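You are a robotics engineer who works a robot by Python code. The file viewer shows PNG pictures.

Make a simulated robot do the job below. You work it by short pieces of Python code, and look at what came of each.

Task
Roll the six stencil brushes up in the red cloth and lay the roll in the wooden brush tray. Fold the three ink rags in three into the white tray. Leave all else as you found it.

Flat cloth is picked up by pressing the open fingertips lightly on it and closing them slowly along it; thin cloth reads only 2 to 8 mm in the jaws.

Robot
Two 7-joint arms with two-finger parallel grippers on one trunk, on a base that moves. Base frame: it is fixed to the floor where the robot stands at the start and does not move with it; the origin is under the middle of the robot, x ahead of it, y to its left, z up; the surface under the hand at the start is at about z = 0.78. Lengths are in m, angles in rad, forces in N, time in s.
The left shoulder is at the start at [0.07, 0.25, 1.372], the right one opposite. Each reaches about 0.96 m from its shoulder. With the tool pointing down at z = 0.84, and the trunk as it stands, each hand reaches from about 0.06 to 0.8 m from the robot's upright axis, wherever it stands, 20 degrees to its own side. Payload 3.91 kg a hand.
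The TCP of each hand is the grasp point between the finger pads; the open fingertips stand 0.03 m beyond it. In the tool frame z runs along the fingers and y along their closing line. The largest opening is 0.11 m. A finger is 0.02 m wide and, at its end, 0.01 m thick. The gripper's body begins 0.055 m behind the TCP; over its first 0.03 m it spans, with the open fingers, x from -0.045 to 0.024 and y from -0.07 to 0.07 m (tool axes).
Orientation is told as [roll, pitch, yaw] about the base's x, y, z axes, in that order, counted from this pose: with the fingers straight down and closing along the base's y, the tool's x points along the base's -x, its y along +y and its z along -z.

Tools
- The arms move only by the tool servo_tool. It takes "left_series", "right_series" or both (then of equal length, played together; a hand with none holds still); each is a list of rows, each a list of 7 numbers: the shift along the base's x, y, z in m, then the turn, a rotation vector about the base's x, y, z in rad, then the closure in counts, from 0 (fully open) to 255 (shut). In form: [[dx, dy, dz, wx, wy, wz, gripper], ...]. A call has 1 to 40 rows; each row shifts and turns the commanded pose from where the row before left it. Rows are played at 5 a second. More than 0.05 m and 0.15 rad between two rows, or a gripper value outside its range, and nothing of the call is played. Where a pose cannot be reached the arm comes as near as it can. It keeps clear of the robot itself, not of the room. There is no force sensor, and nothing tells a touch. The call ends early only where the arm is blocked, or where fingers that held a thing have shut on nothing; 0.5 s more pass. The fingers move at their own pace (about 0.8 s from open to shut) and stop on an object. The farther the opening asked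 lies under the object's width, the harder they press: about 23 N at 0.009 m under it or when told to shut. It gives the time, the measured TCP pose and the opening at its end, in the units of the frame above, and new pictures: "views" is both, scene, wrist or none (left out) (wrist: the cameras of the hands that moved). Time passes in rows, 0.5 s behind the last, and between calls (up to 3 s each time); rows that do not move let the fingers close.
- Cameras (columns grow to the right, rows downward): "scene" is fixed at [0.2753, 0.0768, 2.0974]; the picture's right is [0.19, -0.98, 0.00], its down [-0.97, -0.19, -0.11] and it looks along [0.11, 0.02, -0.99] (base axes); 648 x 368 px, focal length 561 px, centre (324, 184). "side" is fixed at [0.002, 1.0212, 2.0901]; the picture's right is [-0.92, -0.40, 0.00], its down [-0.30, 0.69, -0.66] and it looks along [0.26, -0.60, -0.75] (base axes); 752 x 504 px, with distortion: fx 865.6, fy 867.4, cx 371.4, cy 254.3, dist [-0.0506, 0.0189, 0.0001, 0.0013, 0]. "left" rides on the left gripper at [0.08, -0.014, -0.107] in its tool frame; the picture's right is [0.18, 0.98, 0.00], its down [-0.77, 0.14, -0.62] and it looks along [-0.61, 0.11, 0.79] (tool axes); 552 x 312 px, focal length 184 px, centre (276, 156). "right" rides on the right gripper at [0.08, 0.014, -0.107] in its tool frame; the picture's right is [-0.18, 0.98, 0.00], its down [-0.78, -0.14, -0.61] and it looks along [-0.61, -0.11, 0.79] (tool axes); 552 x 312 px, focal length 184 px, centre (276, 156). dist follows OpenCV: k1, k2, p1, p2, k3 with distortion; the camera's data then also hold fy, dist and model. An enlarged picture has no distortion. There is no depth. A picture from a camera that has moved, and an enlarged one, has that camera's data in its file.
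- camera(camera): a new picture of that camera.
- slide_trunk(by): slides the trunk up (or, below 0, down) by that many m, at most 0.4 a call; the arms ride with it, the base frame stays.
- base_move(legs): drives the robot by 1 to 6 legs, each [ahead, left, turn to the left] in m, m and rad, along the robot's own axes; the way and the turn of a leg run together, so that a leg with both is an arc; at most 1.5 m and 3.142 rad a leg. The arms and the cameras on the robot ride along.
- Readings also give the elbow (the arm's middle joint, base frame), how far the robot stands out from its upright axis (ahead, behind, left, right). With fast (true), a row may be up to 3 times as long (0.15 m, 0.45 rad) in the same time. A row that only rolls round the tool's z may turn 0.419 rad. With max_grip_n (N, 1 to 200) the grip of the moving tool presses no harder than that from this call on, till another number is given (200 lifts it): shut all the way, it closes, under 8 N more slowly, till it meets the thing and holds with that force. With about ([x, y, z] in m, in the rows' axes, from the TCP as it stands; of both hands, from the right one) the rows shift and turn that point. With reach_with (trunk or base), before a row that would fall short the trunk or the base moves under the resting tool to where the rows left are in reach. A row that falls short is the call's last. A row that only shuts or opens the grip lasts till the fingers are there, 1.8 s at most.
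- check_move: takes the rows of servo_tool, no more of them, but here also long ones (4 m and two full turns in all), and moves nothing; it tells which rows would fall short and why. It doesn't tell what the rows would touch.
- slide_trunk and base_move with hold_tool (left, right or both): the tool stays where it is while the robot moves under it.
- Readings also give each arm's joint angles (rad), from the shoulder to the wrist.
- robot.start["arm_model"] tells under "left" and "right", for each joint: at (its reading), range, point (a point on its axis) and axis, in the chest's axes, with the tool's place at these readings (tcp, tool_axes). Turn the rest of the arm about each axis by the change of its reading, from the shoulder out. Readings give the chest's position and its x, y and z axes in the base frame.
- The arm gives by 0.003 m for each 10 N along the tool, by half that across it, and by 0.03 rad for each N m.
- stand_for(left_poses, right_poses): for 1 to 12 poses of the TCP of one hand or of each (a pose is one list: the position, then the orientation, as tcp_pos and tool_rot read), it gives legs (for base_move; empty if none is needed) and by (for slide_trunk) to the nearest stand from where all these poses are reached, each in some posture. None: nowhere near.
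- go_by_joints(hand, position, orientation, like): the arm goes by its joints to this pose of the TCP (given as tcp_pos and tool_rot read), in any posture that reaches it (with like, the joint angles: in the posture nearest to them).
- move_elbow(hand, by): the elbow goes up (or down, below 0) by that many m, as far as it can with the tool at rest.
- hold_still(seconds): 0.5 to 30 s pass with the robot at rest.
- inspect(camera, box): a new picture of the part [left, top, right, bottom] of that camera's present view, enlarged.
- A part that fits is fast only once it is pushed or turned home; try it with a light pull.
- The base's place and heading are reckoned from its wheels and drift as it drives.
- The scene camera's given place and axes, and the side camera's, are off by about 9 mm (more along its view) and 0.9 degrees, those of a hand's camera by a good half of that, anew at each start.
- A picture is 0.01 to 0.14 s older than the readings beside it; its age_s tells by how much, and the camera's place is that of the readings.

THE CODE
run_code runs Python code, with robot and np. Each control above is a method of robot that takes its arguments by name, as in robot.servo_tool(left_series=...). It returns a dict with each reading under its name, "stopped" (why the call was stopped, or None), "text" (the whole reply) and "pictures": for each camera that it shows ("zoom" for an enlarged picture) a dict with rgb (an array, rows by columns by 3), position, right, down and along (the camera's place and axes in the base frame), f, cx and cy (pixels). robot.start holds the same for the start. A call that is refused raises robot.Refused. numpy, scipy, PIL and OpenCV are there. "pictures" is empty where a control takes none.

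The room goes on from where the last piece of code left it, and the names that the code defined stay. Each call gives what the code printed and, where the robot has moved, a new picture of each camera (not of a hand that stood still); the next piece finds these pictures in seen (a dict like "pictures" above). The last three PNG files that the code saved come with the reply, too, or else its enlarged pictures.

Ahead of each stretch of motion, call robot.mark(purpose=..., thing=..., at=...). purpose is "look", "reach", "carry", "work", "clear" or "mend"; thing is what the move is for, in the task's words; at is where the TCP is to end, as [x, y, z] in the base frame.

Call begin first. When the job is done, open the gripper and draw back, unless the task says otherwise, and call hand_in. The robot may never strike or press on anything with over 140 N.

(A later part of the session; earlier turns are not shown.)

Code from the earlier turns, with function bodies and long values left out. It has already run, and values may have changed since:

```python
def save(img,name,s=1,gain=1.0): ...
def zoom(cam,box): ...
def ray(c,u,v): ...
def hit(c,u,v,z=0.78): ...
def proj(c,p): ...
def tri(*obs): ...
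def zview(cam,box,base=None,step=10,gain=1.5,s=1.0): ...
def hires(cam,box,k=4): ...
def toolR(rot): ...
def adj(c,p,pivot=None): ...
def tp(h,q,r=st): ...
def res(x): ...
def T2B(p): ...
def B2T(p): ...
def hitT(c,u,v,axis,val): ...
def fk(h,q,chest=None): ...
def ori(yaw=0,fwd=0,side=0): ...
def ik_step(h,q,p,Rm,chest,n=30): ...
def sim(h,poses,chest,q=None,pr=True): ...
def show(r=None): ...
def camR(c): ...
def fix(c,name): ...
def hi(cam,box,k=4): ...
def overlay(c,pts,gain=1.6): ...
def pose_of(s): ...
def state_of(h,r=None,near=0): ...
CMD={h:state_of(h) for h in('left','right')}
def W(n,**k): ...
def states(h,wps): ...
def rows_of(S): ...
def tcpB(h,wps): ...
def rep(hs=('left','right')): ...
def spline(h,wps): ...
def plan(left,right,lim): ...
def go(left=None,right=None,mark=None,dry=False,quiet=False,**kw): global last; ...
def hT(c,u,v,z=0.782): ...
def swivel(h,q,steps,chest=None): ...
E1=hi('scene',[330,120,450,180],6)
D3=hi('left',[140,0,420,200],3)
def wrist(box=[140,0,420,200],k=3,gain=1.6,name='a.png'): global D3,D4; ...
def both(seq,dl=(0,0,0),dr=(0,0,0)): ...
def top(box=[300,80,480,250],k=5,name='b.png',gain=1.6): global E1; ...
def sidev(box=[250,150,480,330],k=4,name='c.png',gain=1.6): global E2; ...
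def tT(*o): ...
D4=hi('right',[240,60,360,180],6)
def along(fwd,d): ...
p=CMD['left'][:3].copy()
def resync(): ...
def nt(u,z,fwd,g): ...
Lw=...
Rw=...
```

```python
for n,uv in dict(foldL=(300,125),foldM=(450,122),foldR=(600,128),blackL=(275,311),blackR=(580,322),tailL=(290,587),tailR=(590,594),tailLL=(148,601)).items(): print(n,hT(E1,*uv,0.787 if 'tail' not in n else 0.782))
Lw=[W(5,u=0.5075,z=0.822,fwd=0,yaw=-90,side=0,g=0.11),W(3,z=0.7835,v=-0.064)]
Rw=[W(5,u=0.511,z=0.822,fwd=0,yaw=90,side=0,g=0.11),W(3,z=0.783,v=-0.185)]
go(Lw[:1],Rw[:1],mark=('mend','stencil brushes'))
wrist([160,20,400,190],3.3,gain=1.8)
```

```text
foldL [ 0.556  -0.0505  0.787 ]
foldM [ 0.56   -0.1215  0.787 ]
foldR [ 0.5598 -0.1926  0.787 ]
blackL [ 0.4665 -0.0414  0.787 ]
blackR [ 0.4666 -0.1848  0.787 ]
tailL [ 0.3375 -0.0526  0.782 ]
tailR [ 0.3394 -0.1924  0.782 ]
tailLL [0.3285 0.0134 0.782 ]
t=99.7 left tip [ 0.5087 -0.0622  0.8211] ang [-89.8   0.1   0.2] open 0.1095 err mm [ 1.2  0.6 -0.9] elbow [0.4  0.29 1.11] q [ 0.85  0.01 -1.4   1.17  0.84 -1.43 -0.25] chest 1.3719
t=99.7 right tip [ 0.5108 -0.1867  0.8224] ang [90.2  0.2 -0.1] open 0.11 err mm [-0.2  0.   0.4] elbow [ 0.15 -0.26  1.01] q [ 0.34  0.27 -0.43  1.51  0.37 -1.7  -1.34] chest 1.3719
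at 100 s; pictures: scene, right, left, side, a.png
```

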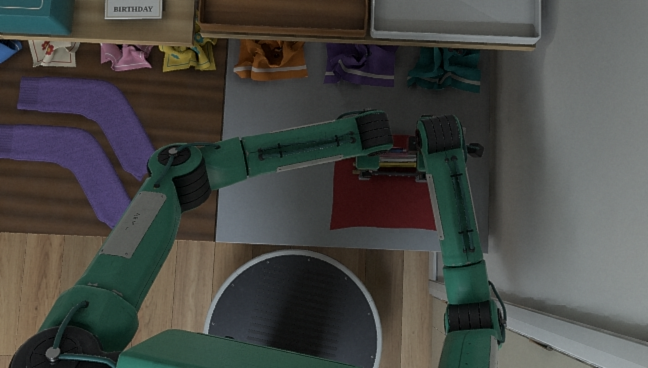

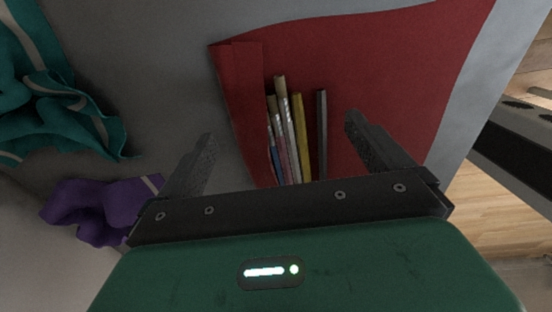

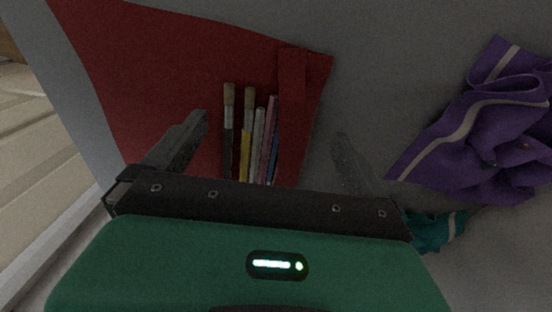

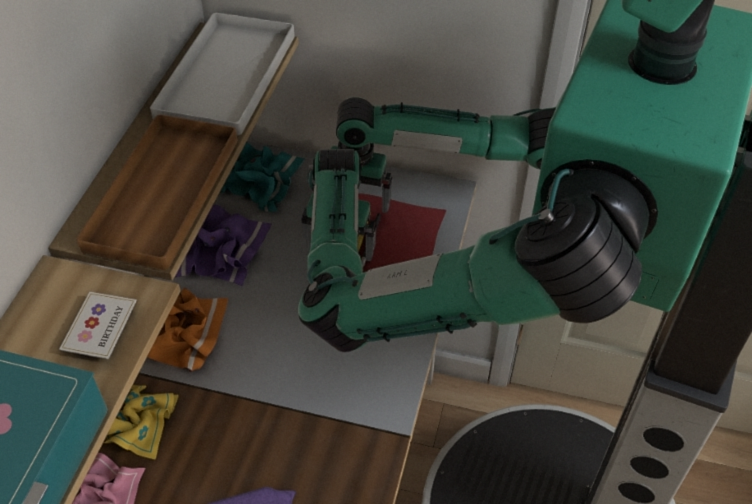

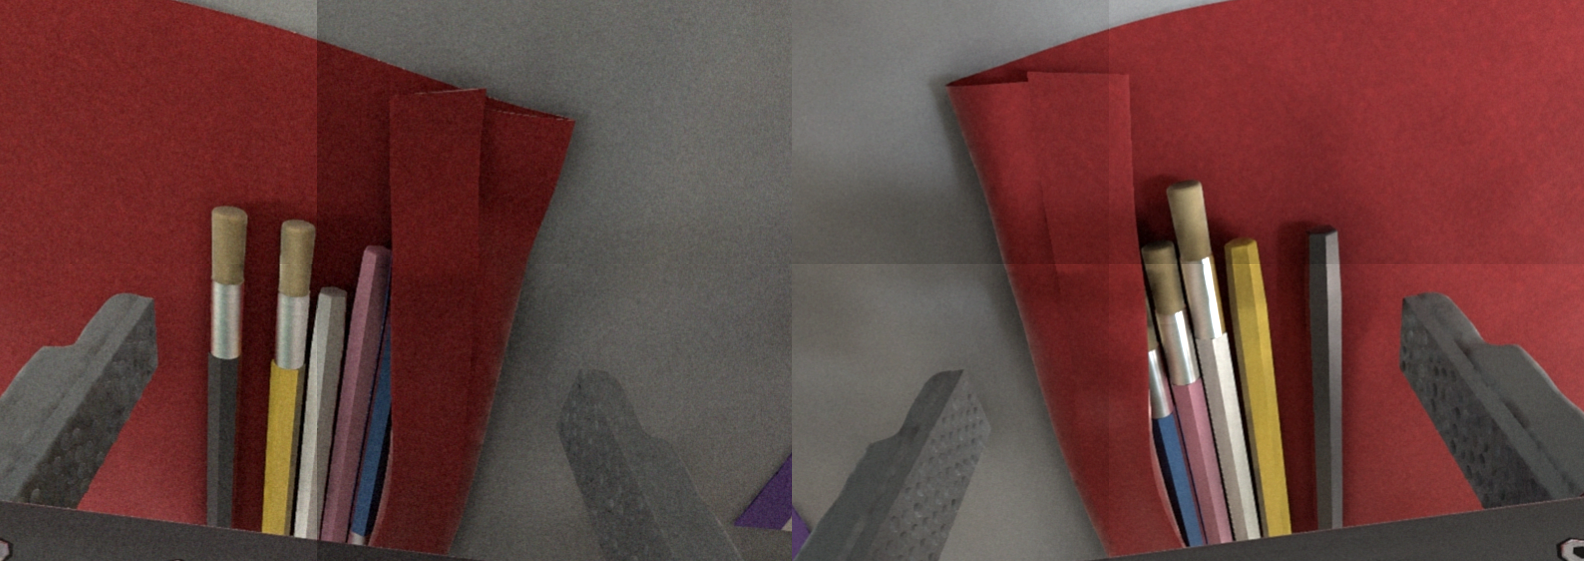

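```python
print('L black',hT(D3,226,350,0.788),'fold',hT(D3,508,340,0.79))
print('R black',hT(D4,1325-792,350,0.788),'fold',hT(D4,1027-792,340,0.79))
def sync(hs=('left','right')):
    for h in hs: CMD[h][:3]=state_of(h)[:3]
sync()
Lw=[W(3,u=0.5065,z=0.784),W(3,u=0.517,g=0.078),W(8,u=0.532,g=0.042)]
Rw=[W(3,u=0.5115,z=0.783),W(3,u=0.522,g=0.078),W(8,u=0.537,g=0.042)]
go(Lw,Rw,mark=('mend','stencil brushes'),max_grip_n=14)
wrist([160,20,400,190],3.3,gain=1.8);top([320,110,460,190],6)
```

```text
L black [ 0.4657 -0.084   0.788 ] fold [ 0.5525 -0.0636  0.79  ]
R black [ 0.4696 -0.1653  0.788 ] fold [ 0.5605 -0.1854  0.79  ]
t=103.8 left tip [ 0.5314 -0.0625  0.7841] ang [-89.7  -0.2  -0. ] open 0.0418 err mm [-0.6 -0.3  0.1] elbow [0.39 0.27 1.11] q [ 0.84 -0.04 -1.41  0.99  0.86 -1.32 -0.34] chest 1.372
t=103.8 right tip [ 0.5377 -0.1867  0.782 ] ang [90.2 -0.1  0.1] open 0.041 err mm [ 0.7 -0.  -1. ] elbow [ 0.17 -0.25  1.02] q [ 0.39  0.22 -0.44  1.31  0.35 -1.59 -1.39] chest 1.372
at 104 s; pictures: scene, right, left, side, a.png, b.png
```

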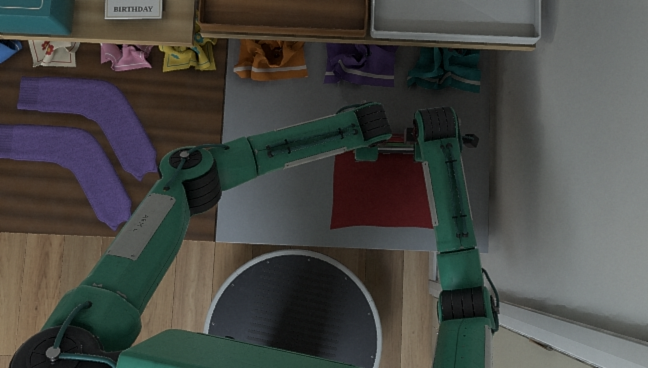

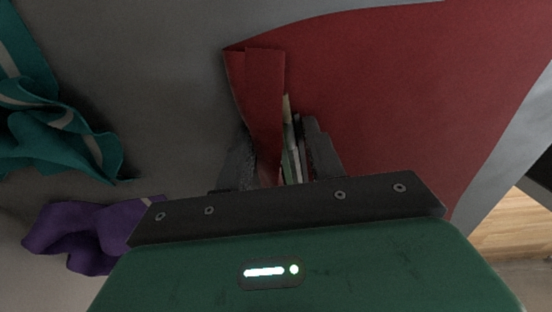

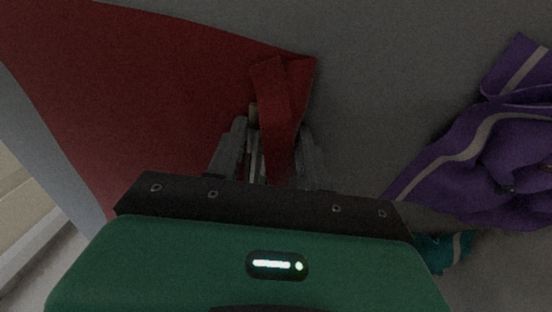

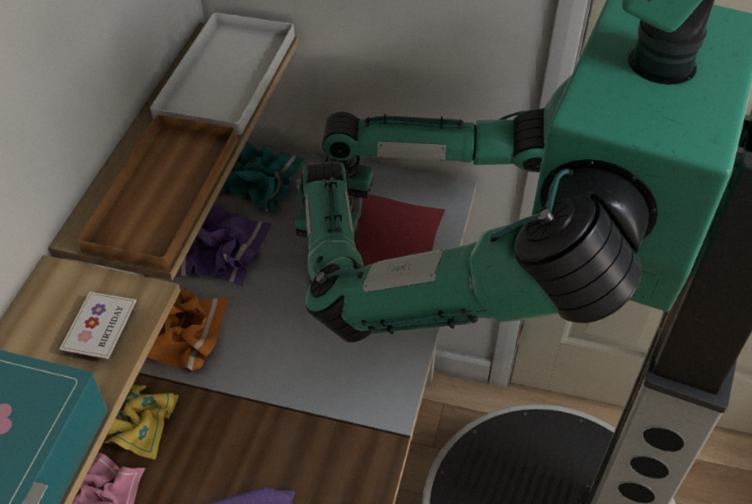

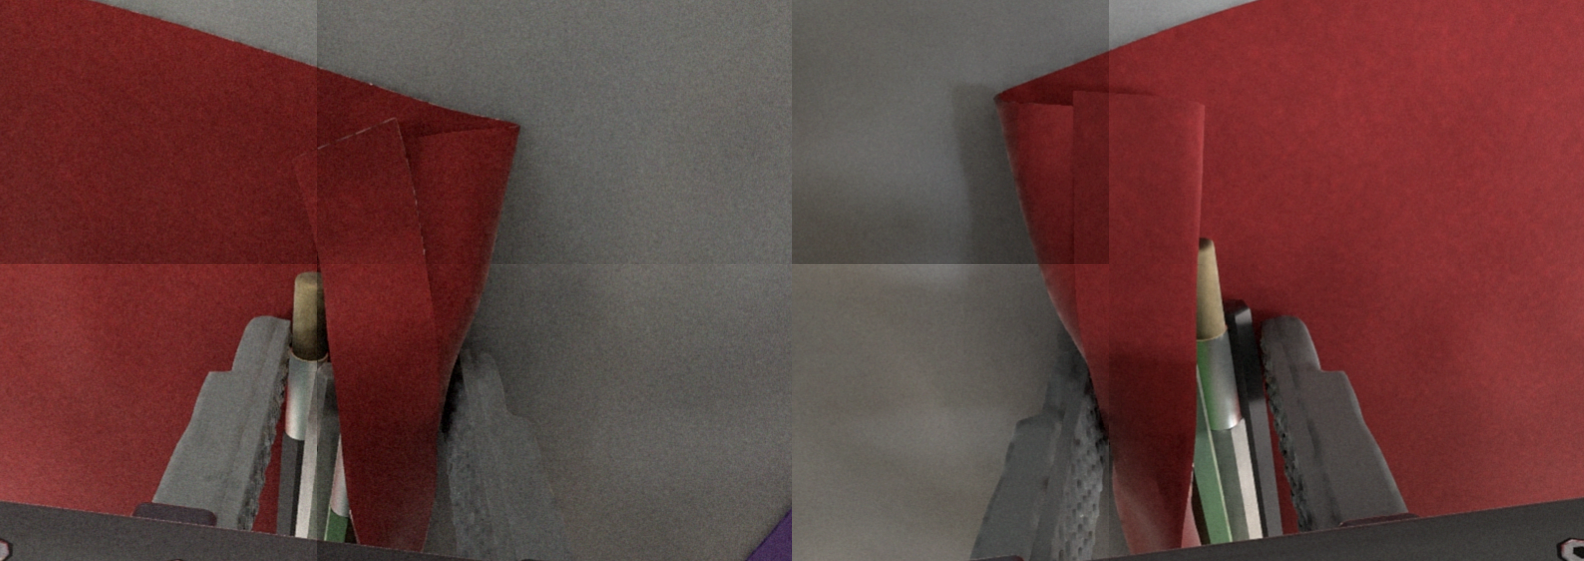

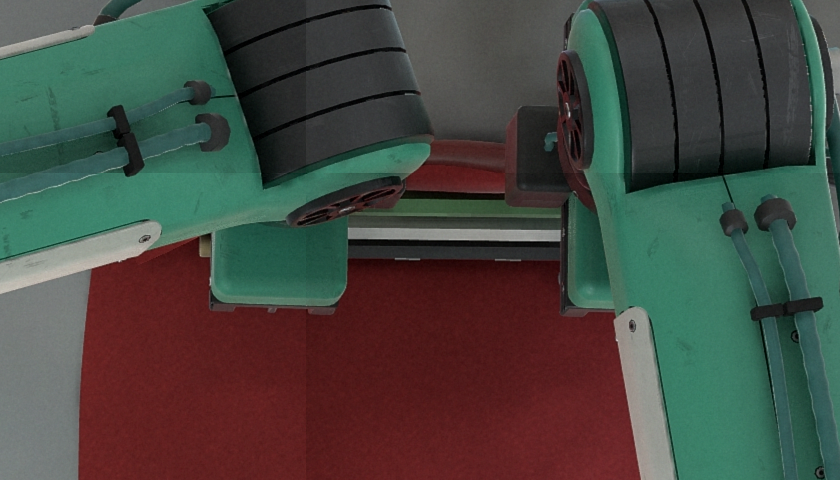

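```python
Lw=[W(1,g=0.05),W(3,z=0.832),W(5,u=0.375,z=0.822,g=0.032),W(2,u=0.358,z=0.802,v=-0.058)]
Rw=[W(1,g=0.05),W(3,z=0.832),W(5,u=0.38,z=0.822,g=0.032),W(2,u=0.362,z=0.802,v=-0.190)]
go(Lw,Rw,dry=True)
go(Lw,Rw,mark=('reach','red cloth'),max_grip_n=25)
wrist([160,20,400,190],3.3,gain=1.8);top([300,110,480,250],5)
```

```text
CHECK: 11 rows every row is in reach {'left': (array([ 0.7 ,  0.06, -1.53,  1.49,  0.71, -1.49,  0.04]), np.float64(0.0), np.float64(0.265)), 'right': (array([-0.02,  0.4 , -0.38,  1.87,  0.36, -1.68, -1.28]), np.float64(0.0), np.float64(-0.29))}
t=106.9 left tip [ 0.3566 -0.0589  0.8028] ang [-90.1   0.1   0.2] open 0.0312 err mm [-1.4 -0.9  0.8] elbow [0.36 0.31 1.07] q [ 0.7   0.06 -1.53  1.49  0.7  -1.5   0.05] chest 1.3718
t=106.9 right tip [ 0.3622 -0.1907  0.8013] ang [89.8 -0.2 -0.2] open 0.0312 err mm [ 0.2 -0.7 -0.7] elbow [ 0.   -0.29  1.  ] q [-0.02  0.39 -0.38  1.87  0.35 -1.69 -1.28] chest 1.3718
at 107 s; pictures: scene, right, left, side, a.png, b.png
```

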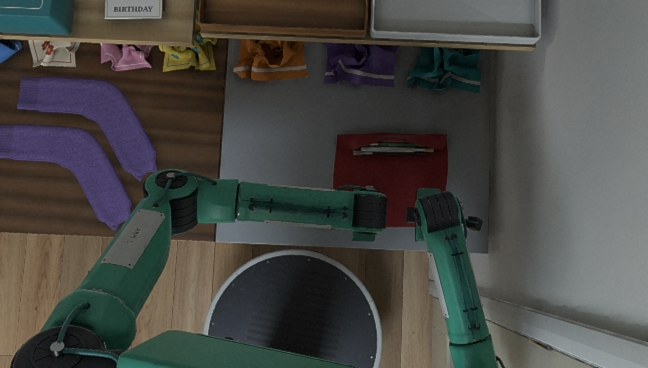

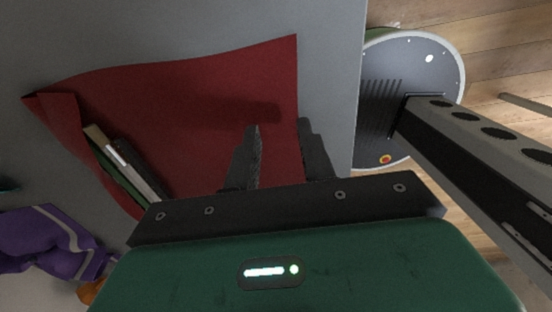

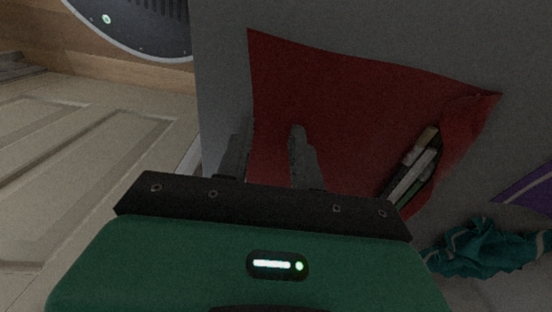

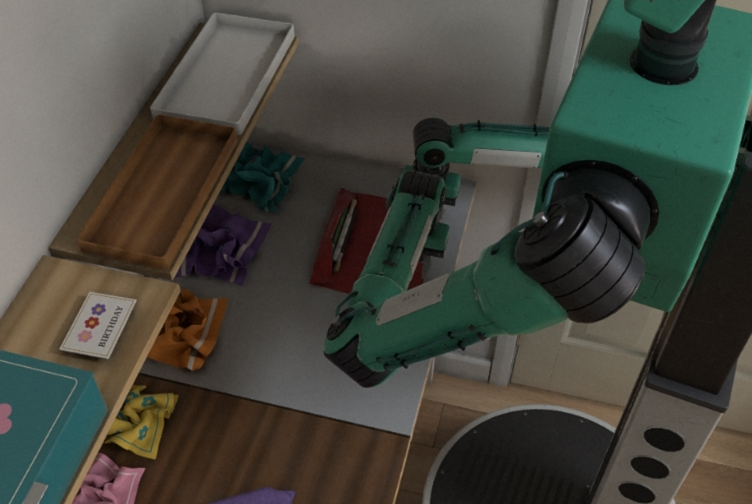

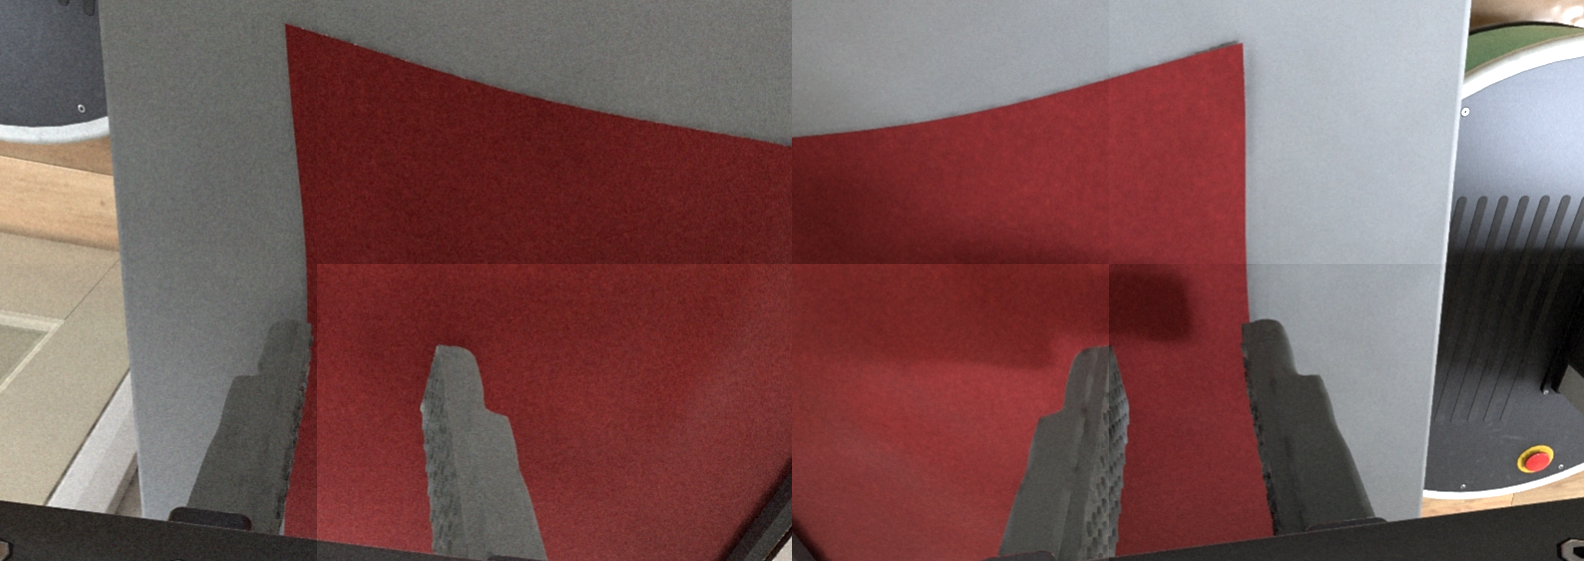

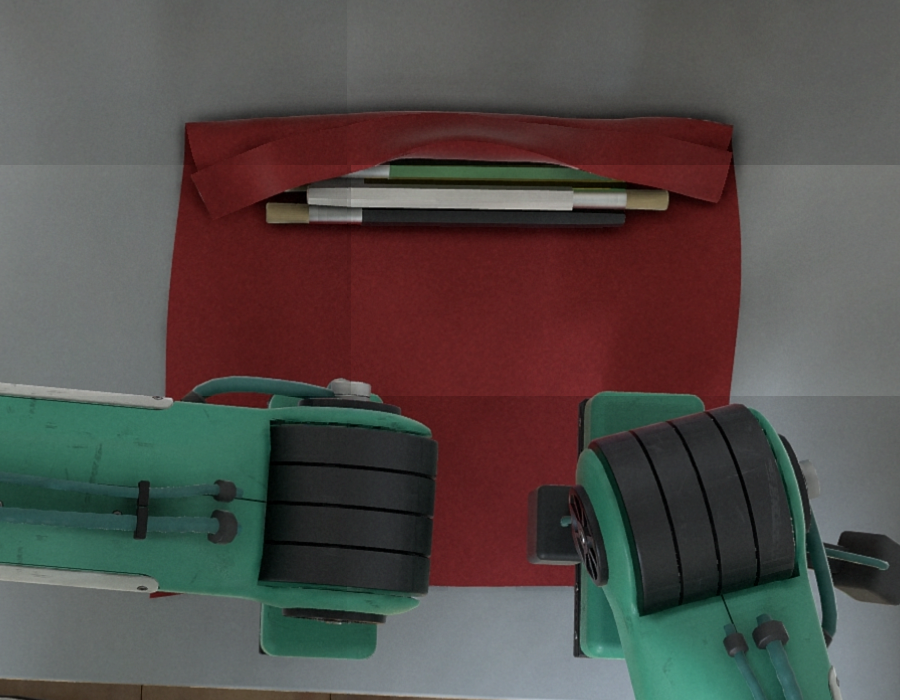

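```python
eL=hT(D3,308,320)[0];eR=hT(D4,1248-792,320)[0];print(eL,eR)
sync()
Lw=[W(2,u=eL+0.020,z=0.787),W(2,z=0.7800),W(6,du=0.010,g=0.008,dz=0.0005),W(1,g=0)]
Rw=[W(2,u=eR+0.020,z=0.787),W(2,z=0.7792),W(6,du=0.010,g=0.008,dz=0.0005),W(1,g=0)]
go(Lw,Rw,mark=('reach','red cloth'))
wrist([160,20,400,190],3.3,gain=1.8)
```

```text
0.338840192761535 0.3442780139838958
t=119.7 left tip [ 0.3685 -0.0593  0.7835] ang [-89.7  -0.2  -0.2] open 0.002 err mm [-0.3 -0.4  3. ] elbow [0.36 0.31 1.07] q [ 0.7   0.05 -1.52  1.42  0.7  -1.44  0.01] chest 1.3716
t=119.7 right tip [ 0.3741 -0.19    0.7814] ang [90.   0.3  0.1] open 0.002 err mm [-0.2  0.7  1.7] elbow [ 0.01 -0.28  1.  ] q [-0.    0.38 -0.39  1.79  0.35 -1.63 -1.3 ] chest 1.3716
at 120 s; pictures: scene, right, left, side, a.png
```

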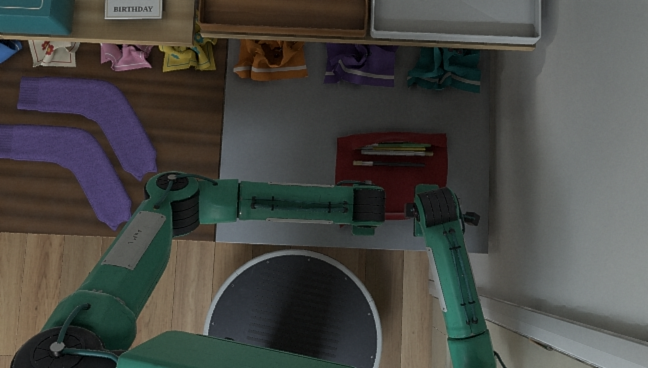

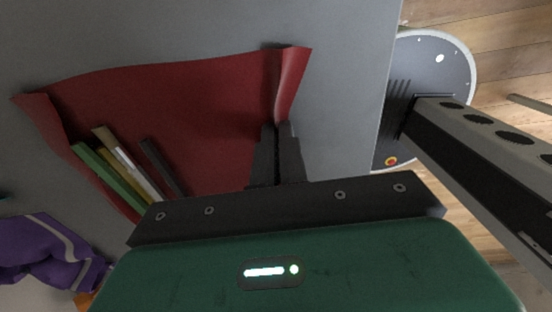

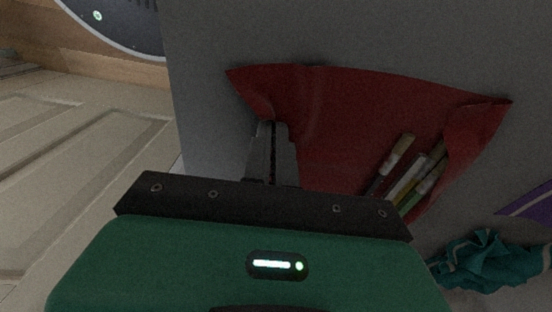

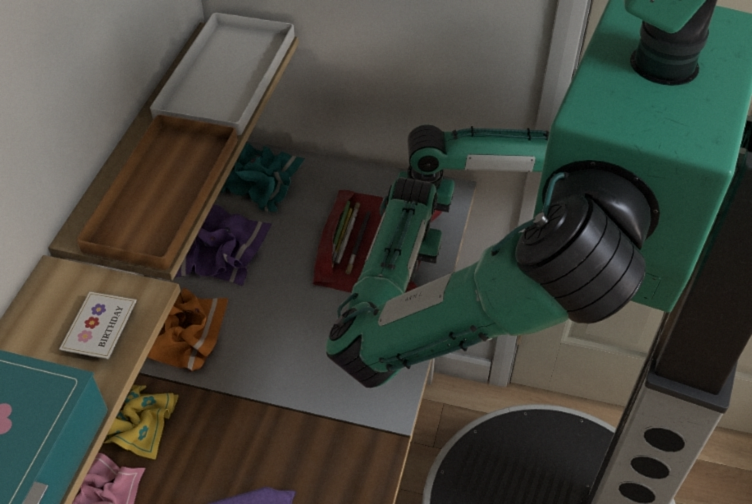

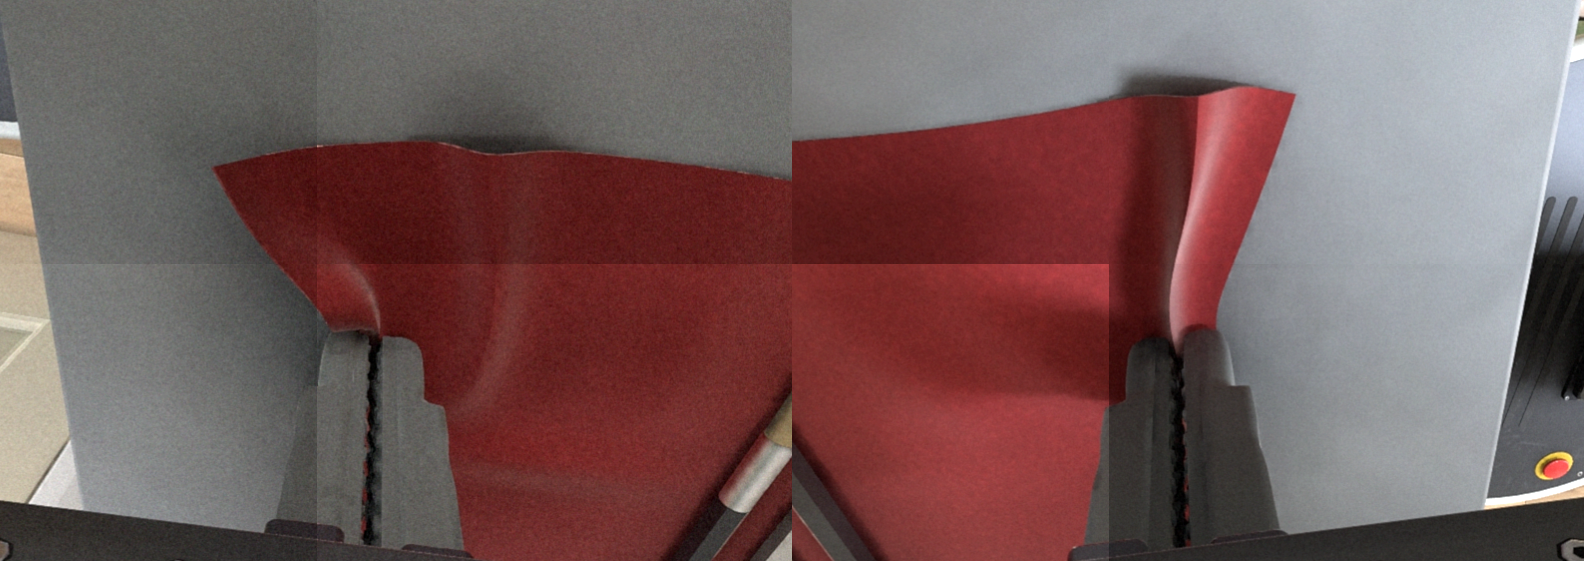

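```python
top([300,110,480,250],5);sidev([290,170,450,320],5,gain=2)
```

```text
at 120 s; pictures: b.png, c.png
```

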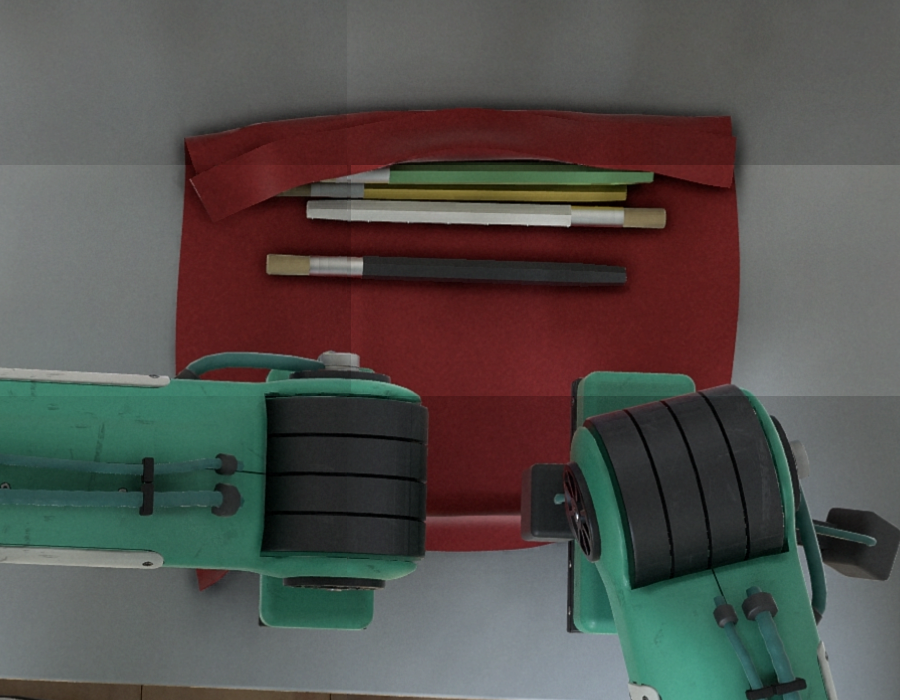

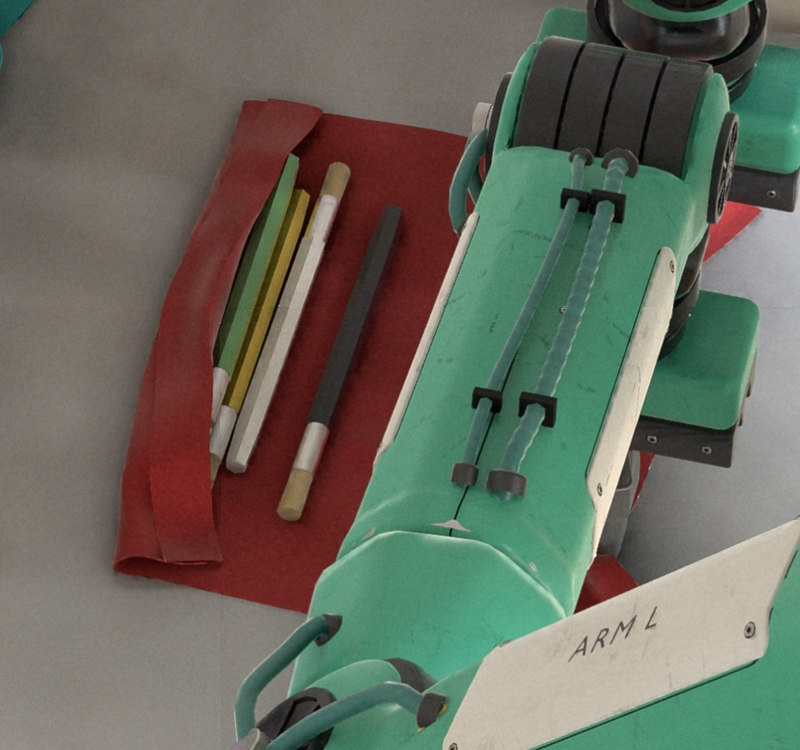

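```python
Lw,Rw=both([W(3,u=0.383,z=0.82),W(4,u=0.43,z=0.874),W(4,u=0.492,z=0.902,fwd=3)],(-0.002,0,0.0005),(0.003,0,0))
go(Lw,Rw,mark=('work','red cloth'))
wrist([160,0,400,170],3.3,gain=1.8);top([300,110,480,200],5);sidev([290,170,450,320],5,gain=2)
```

```text
t=122.4 left tip [ 0.4902 -0.0582  0.9024] ang [-89.8   2.9   0.1] open 0.002 err mm [ 0.2  0.7 -0.1] elbow [0.42 0.31 1.13] q [ 0.91  0.08 -1.38  1.44  0.85 -1.59 -0.11] chest 1.3713
t=122.4 right tip [ 0.4954 -0.1898  0.9024] ang [90.1  3.1  0. ] open 0.002 err mm [0.4 0.9 0.4] elbow [ 0.14 -0.28  1.01] q [ 0.32  0.3  -0.38  1.75  0.4  -1.87 -1.31] chest 1.3713
at 123 s; pictures: scene, right, left, side, a.png, b.png, c.png
```

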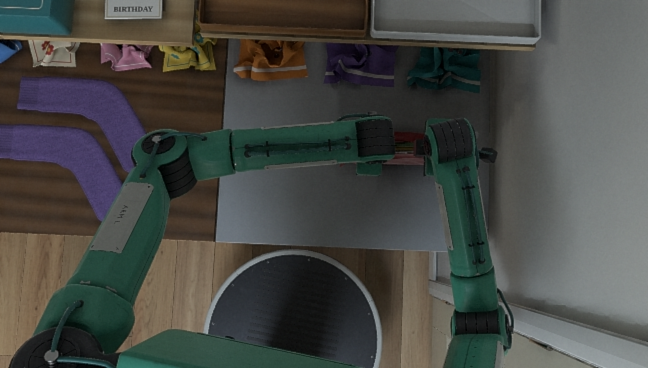

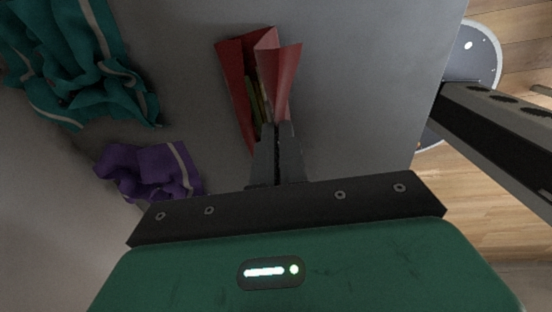

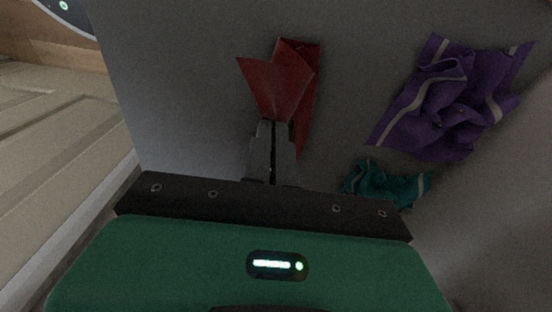

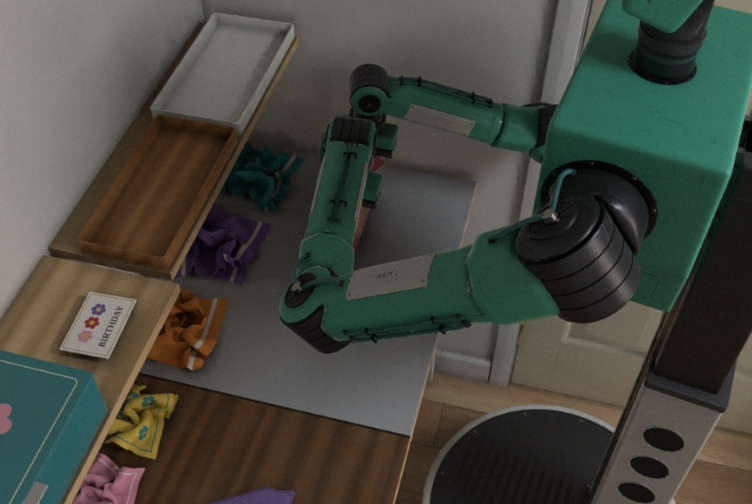

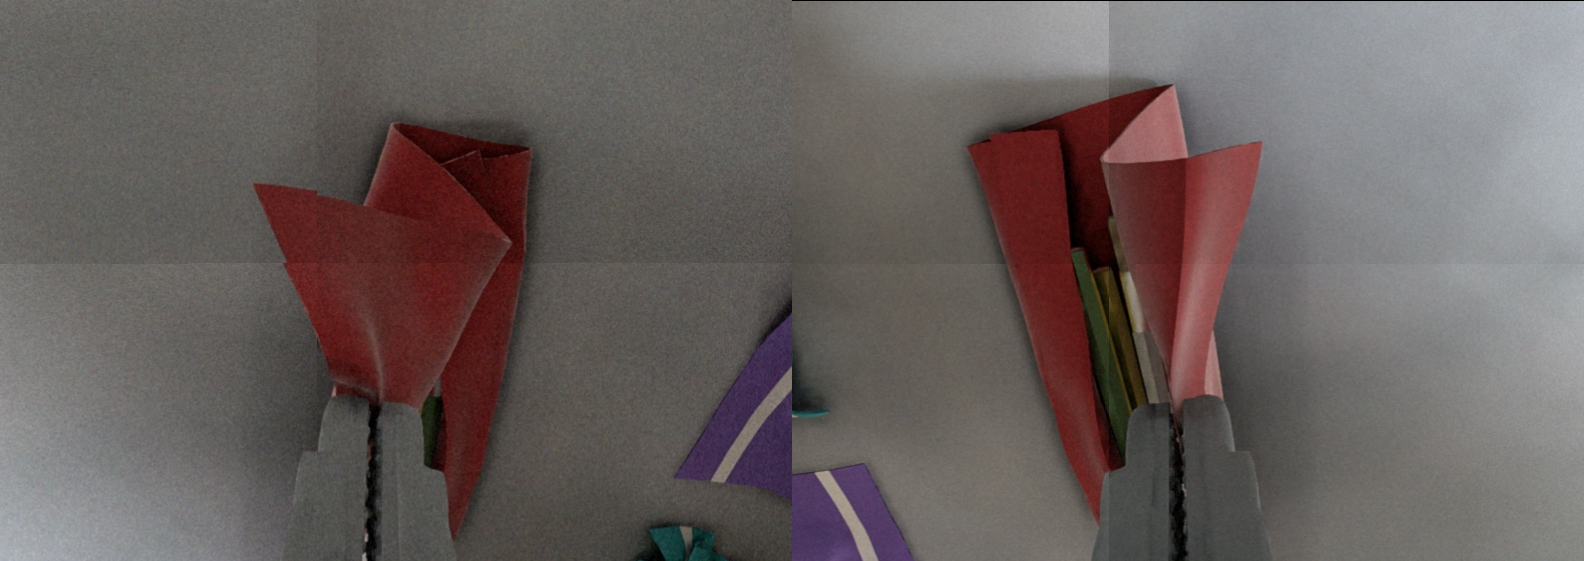

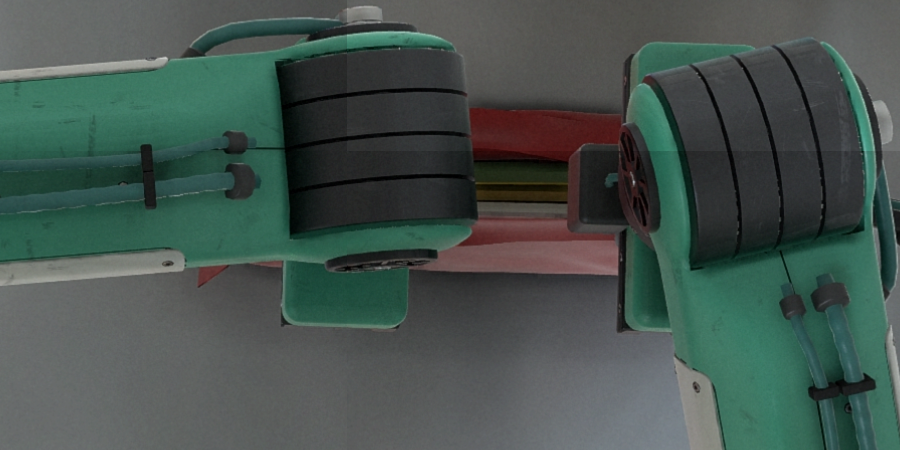

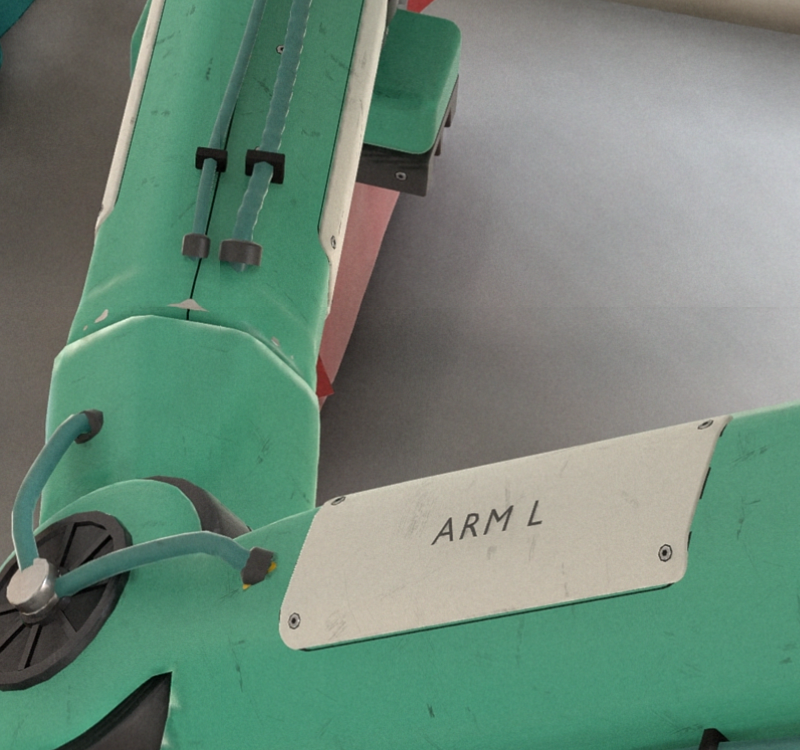

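```python
Lw,Rw=both([W(3,u=0.503,z=0.917),W(2,u=0.522,z=0.919)],(-0.002,0,0.0005),(0.003,0,0))
go(Lw,Rw,mark=('work','red cloth'))
wrist([200,10,360,150],5,gain=1.8);top([370,120,440,180],6)
```

```text
t=124.3 left tip [ 0.521  -0.0585  0.9191] ang [-89.8   2.9   0.1] open 0.002 err mm [ 1.   0.4 -0.4] elbow [0.43 0.3  1.14] q [ 0.95  0.07 -1.35  1.39  0.88 -1.59 -0.16] chest 1.3713
t=124.3 right tip [ 0.5252 -0.1898  0.9192] ang [90.1  3.  -0.1] open 0.002 err mm [0.2 0.9 0.2] elbow [ 0.17 -0.27  1.02] q [ 0.4   0.28 -0.39  1.68  0.41 -1.89 -1.31] chest 1.3713
at 124 s; pictures: scene, right, left, side, a.png, b.png
```

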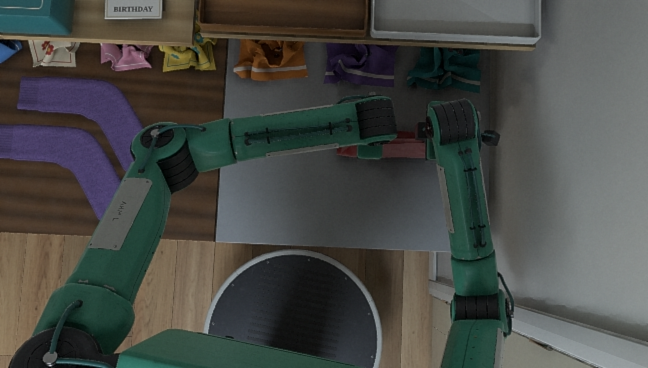

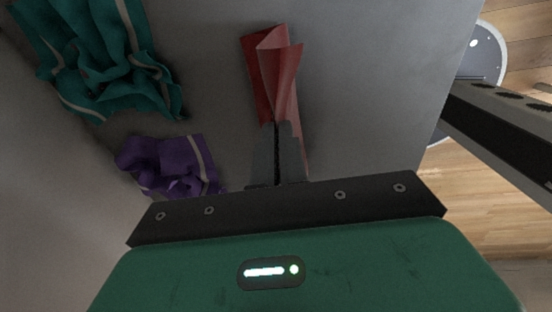

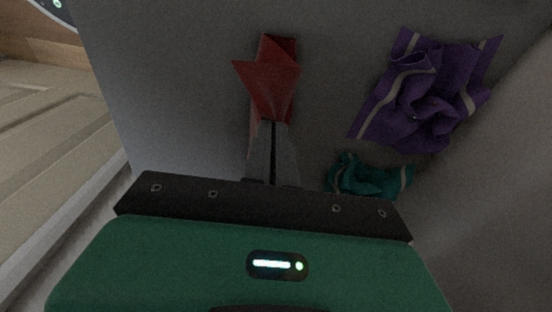

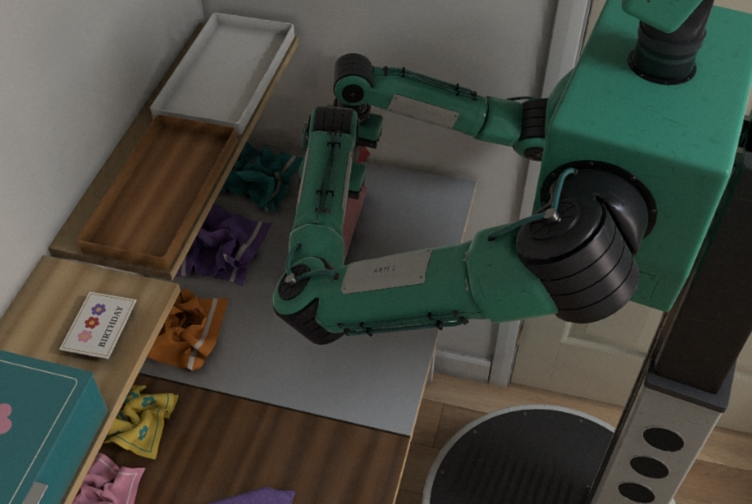

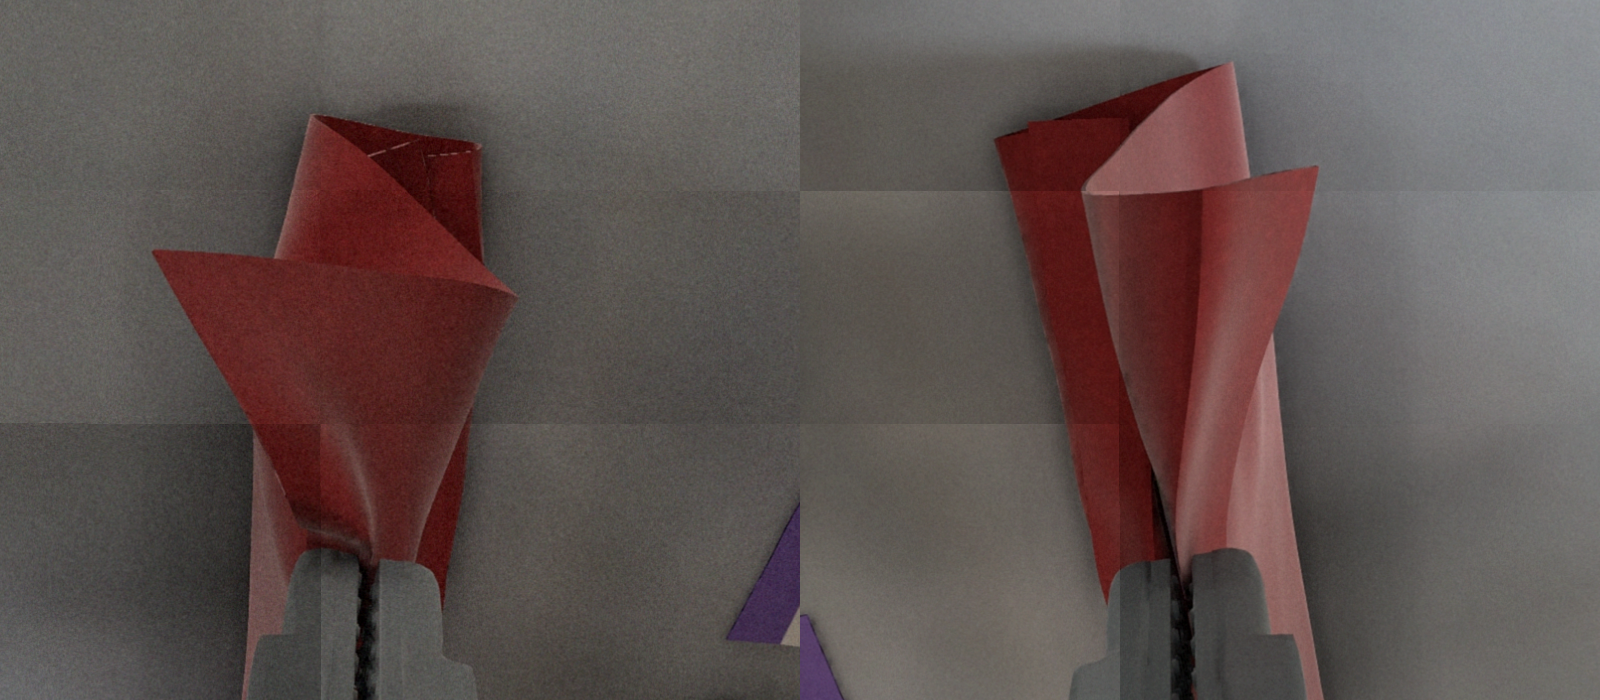

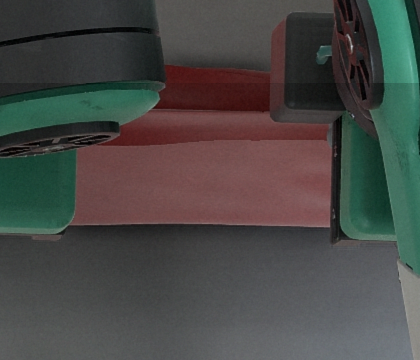

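```python
print(hT(E1,210,225,0.79),hT(E1,210,225,0.80),hT(E1,210,68,0.79))
print(hT(D3,315,116,0.79),hT(D3,481,146,0.787),hT(D3,250,560,0.79),hT(D3,445,600,0.79))
print(hT(D4,1232-800,63,0.79),hT(D4,995-800,138,0.787),hT(D4,1300-800,570,0.79),hT(D4,1105-800,590,0.79))
```

```text
[ 0.5053 -0.1577  0.79  ] [ 0.5036 -0.1564  0.8   ] [ 0.5681 -0.1565  0.79  ]
[ 0.5049 -0.0016  0.79  ] [ 0.5467 -0.001   0.787 ] [ 0.5003 -0.1237  0.79  ] [ 0.5661 -0.1289  0.79  ]
[ 0.5109 -0.2573  0.79  ] [ 0.5711 -0.2524  0.787 ] [ 0.508  -0.1231  0.79  ] [ 0.5719 -0.125   0.79  ]
at 124 s; pictures: none, as the robot has not moved
```

```python
Lw,Rw=both([W(3,u=0.562,z=0.911,fwd=8),W(3,u=0.603,z=0.874,fwd=10),W(3,u=0.619,z=0.83,fwd=6),W(3,u=0.618,z=0.79,fwd=0)],(-0.002,0,0.0005),(0.003,0,0))
go(Lw,Rw,mark=('work','red cloth'))
wrist([160,20,440,190],2.8,gain=1.8);top([300,80,480,190],5)
```

```text
t=127.3 left tip [ 0.6157 -0.0597  0.7903] ang [-90.    0.1  -0.2] open 0.002 err mm [-0.3 -0.8 -0.2] elbow [0.4  0.22 1.14] q [ 0.93 -0.15 -1.33  0.63  0.92 -1.24 -0.59] chest 1.3713
t=127.3 right tip [ 0.6204 -0.1901  0.79  ] ang [90.2 -0.1 -0.1] open 0.002 err mm [-0.6  0.6  0. ] elbow [ 0.25 -0.23  1.06] q [ 0.61  0.13 -0.45  0.98  0.35 -1.5  -1.45] chest 1.3713
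at 128 s; pictures: scene, right, left, side, a.png, b.png
```

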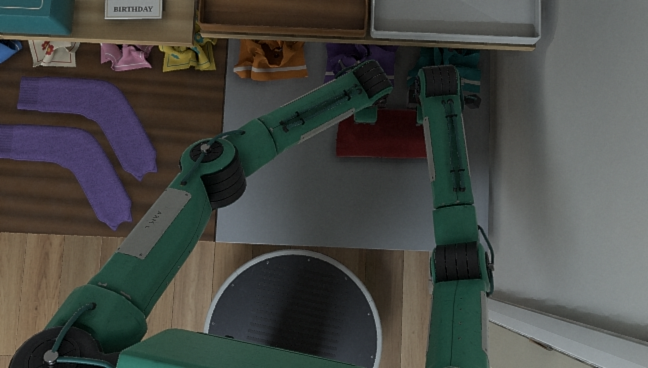

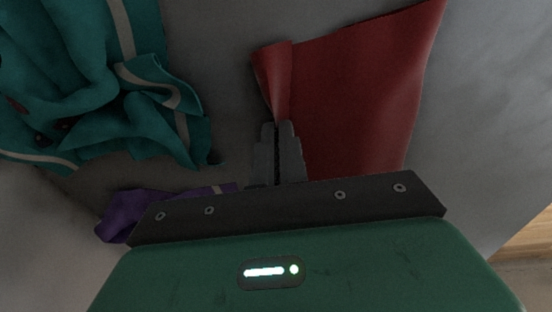

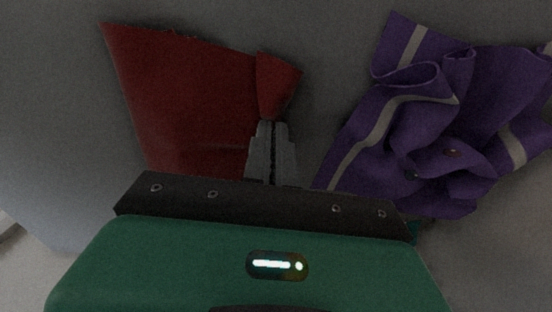

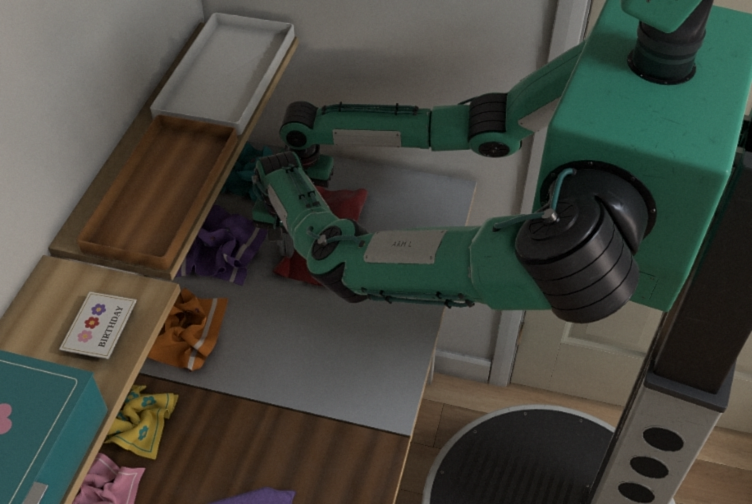

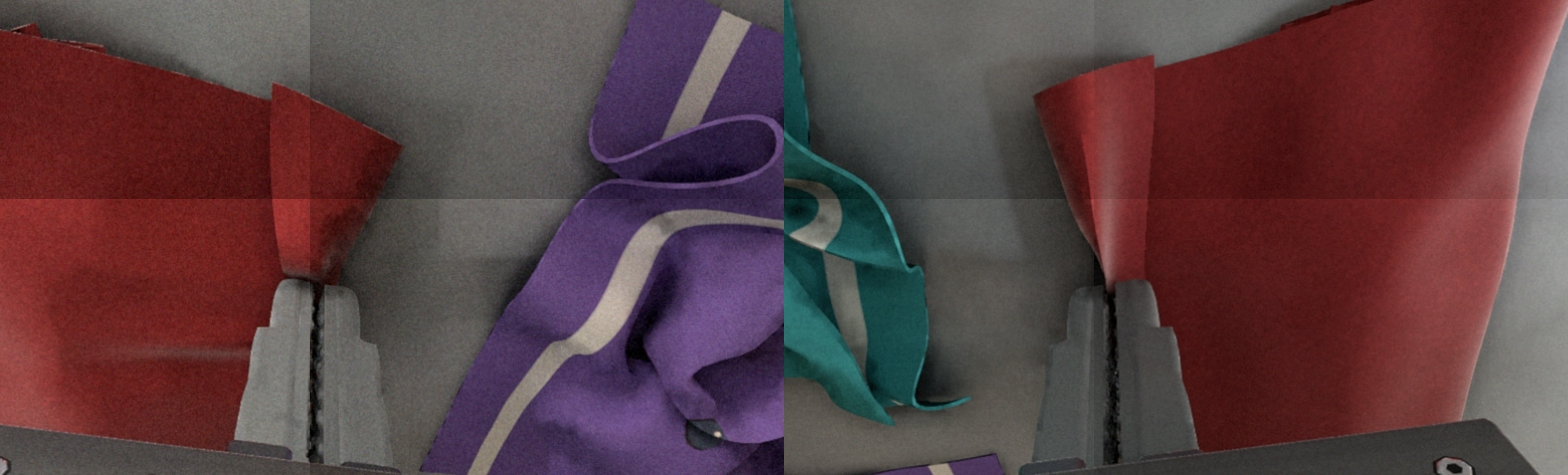

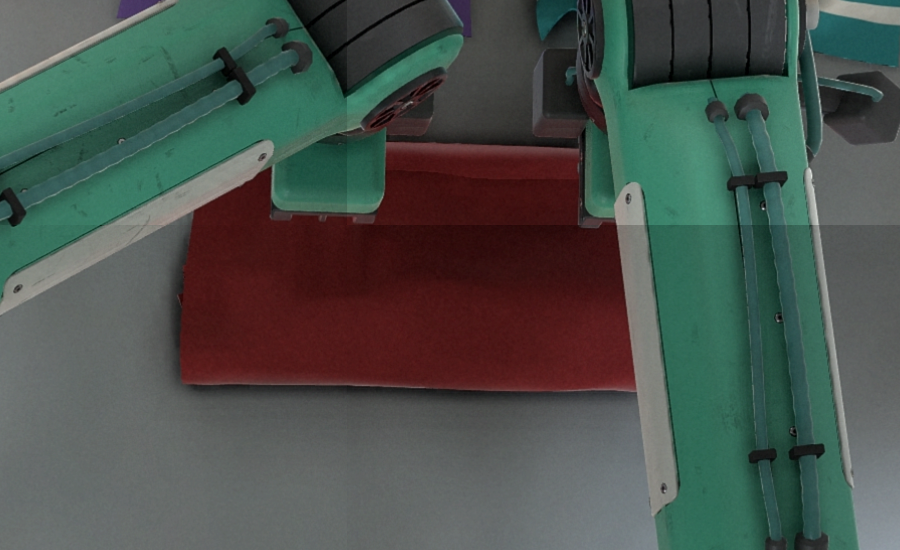

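```python
w=[W(2,du=0.008,g=0.02),W(2,z=0.812),W(2,du=-0.02,z=0.808)]
go(w,w,mark=('clear','red cloth'))
wrist([160,20,440,190],2.8,gain=1.8);top([300,80,480,190],5)
```

```text
t=129.4 left tip [ 0.6042 -0.0579  0.808 ] ang [-90.    0.1  -0.1] open 0.02 err mm [0.2 1.  0. ] elbow [0.41 0.24 1.14] q [ 0.92 -0.09 -1.33  0.78  0.9  -1.31 -0.52] chest 1.3713
t=129.4 right tip [ 0.6082 -0.1897  0.8078] ang [90.2 -0.2 -0. ] open 0.0203 err mm [-0.8  1.  -0.2] elbow [ 0.24 -0.23  1.05] q [ 0.58  0.16 -0.45  1.09  0.36 -1.57 -1.43] chest 1.3713
at 129 s; pictures: scene, right, left, side, a.png, b.png
```

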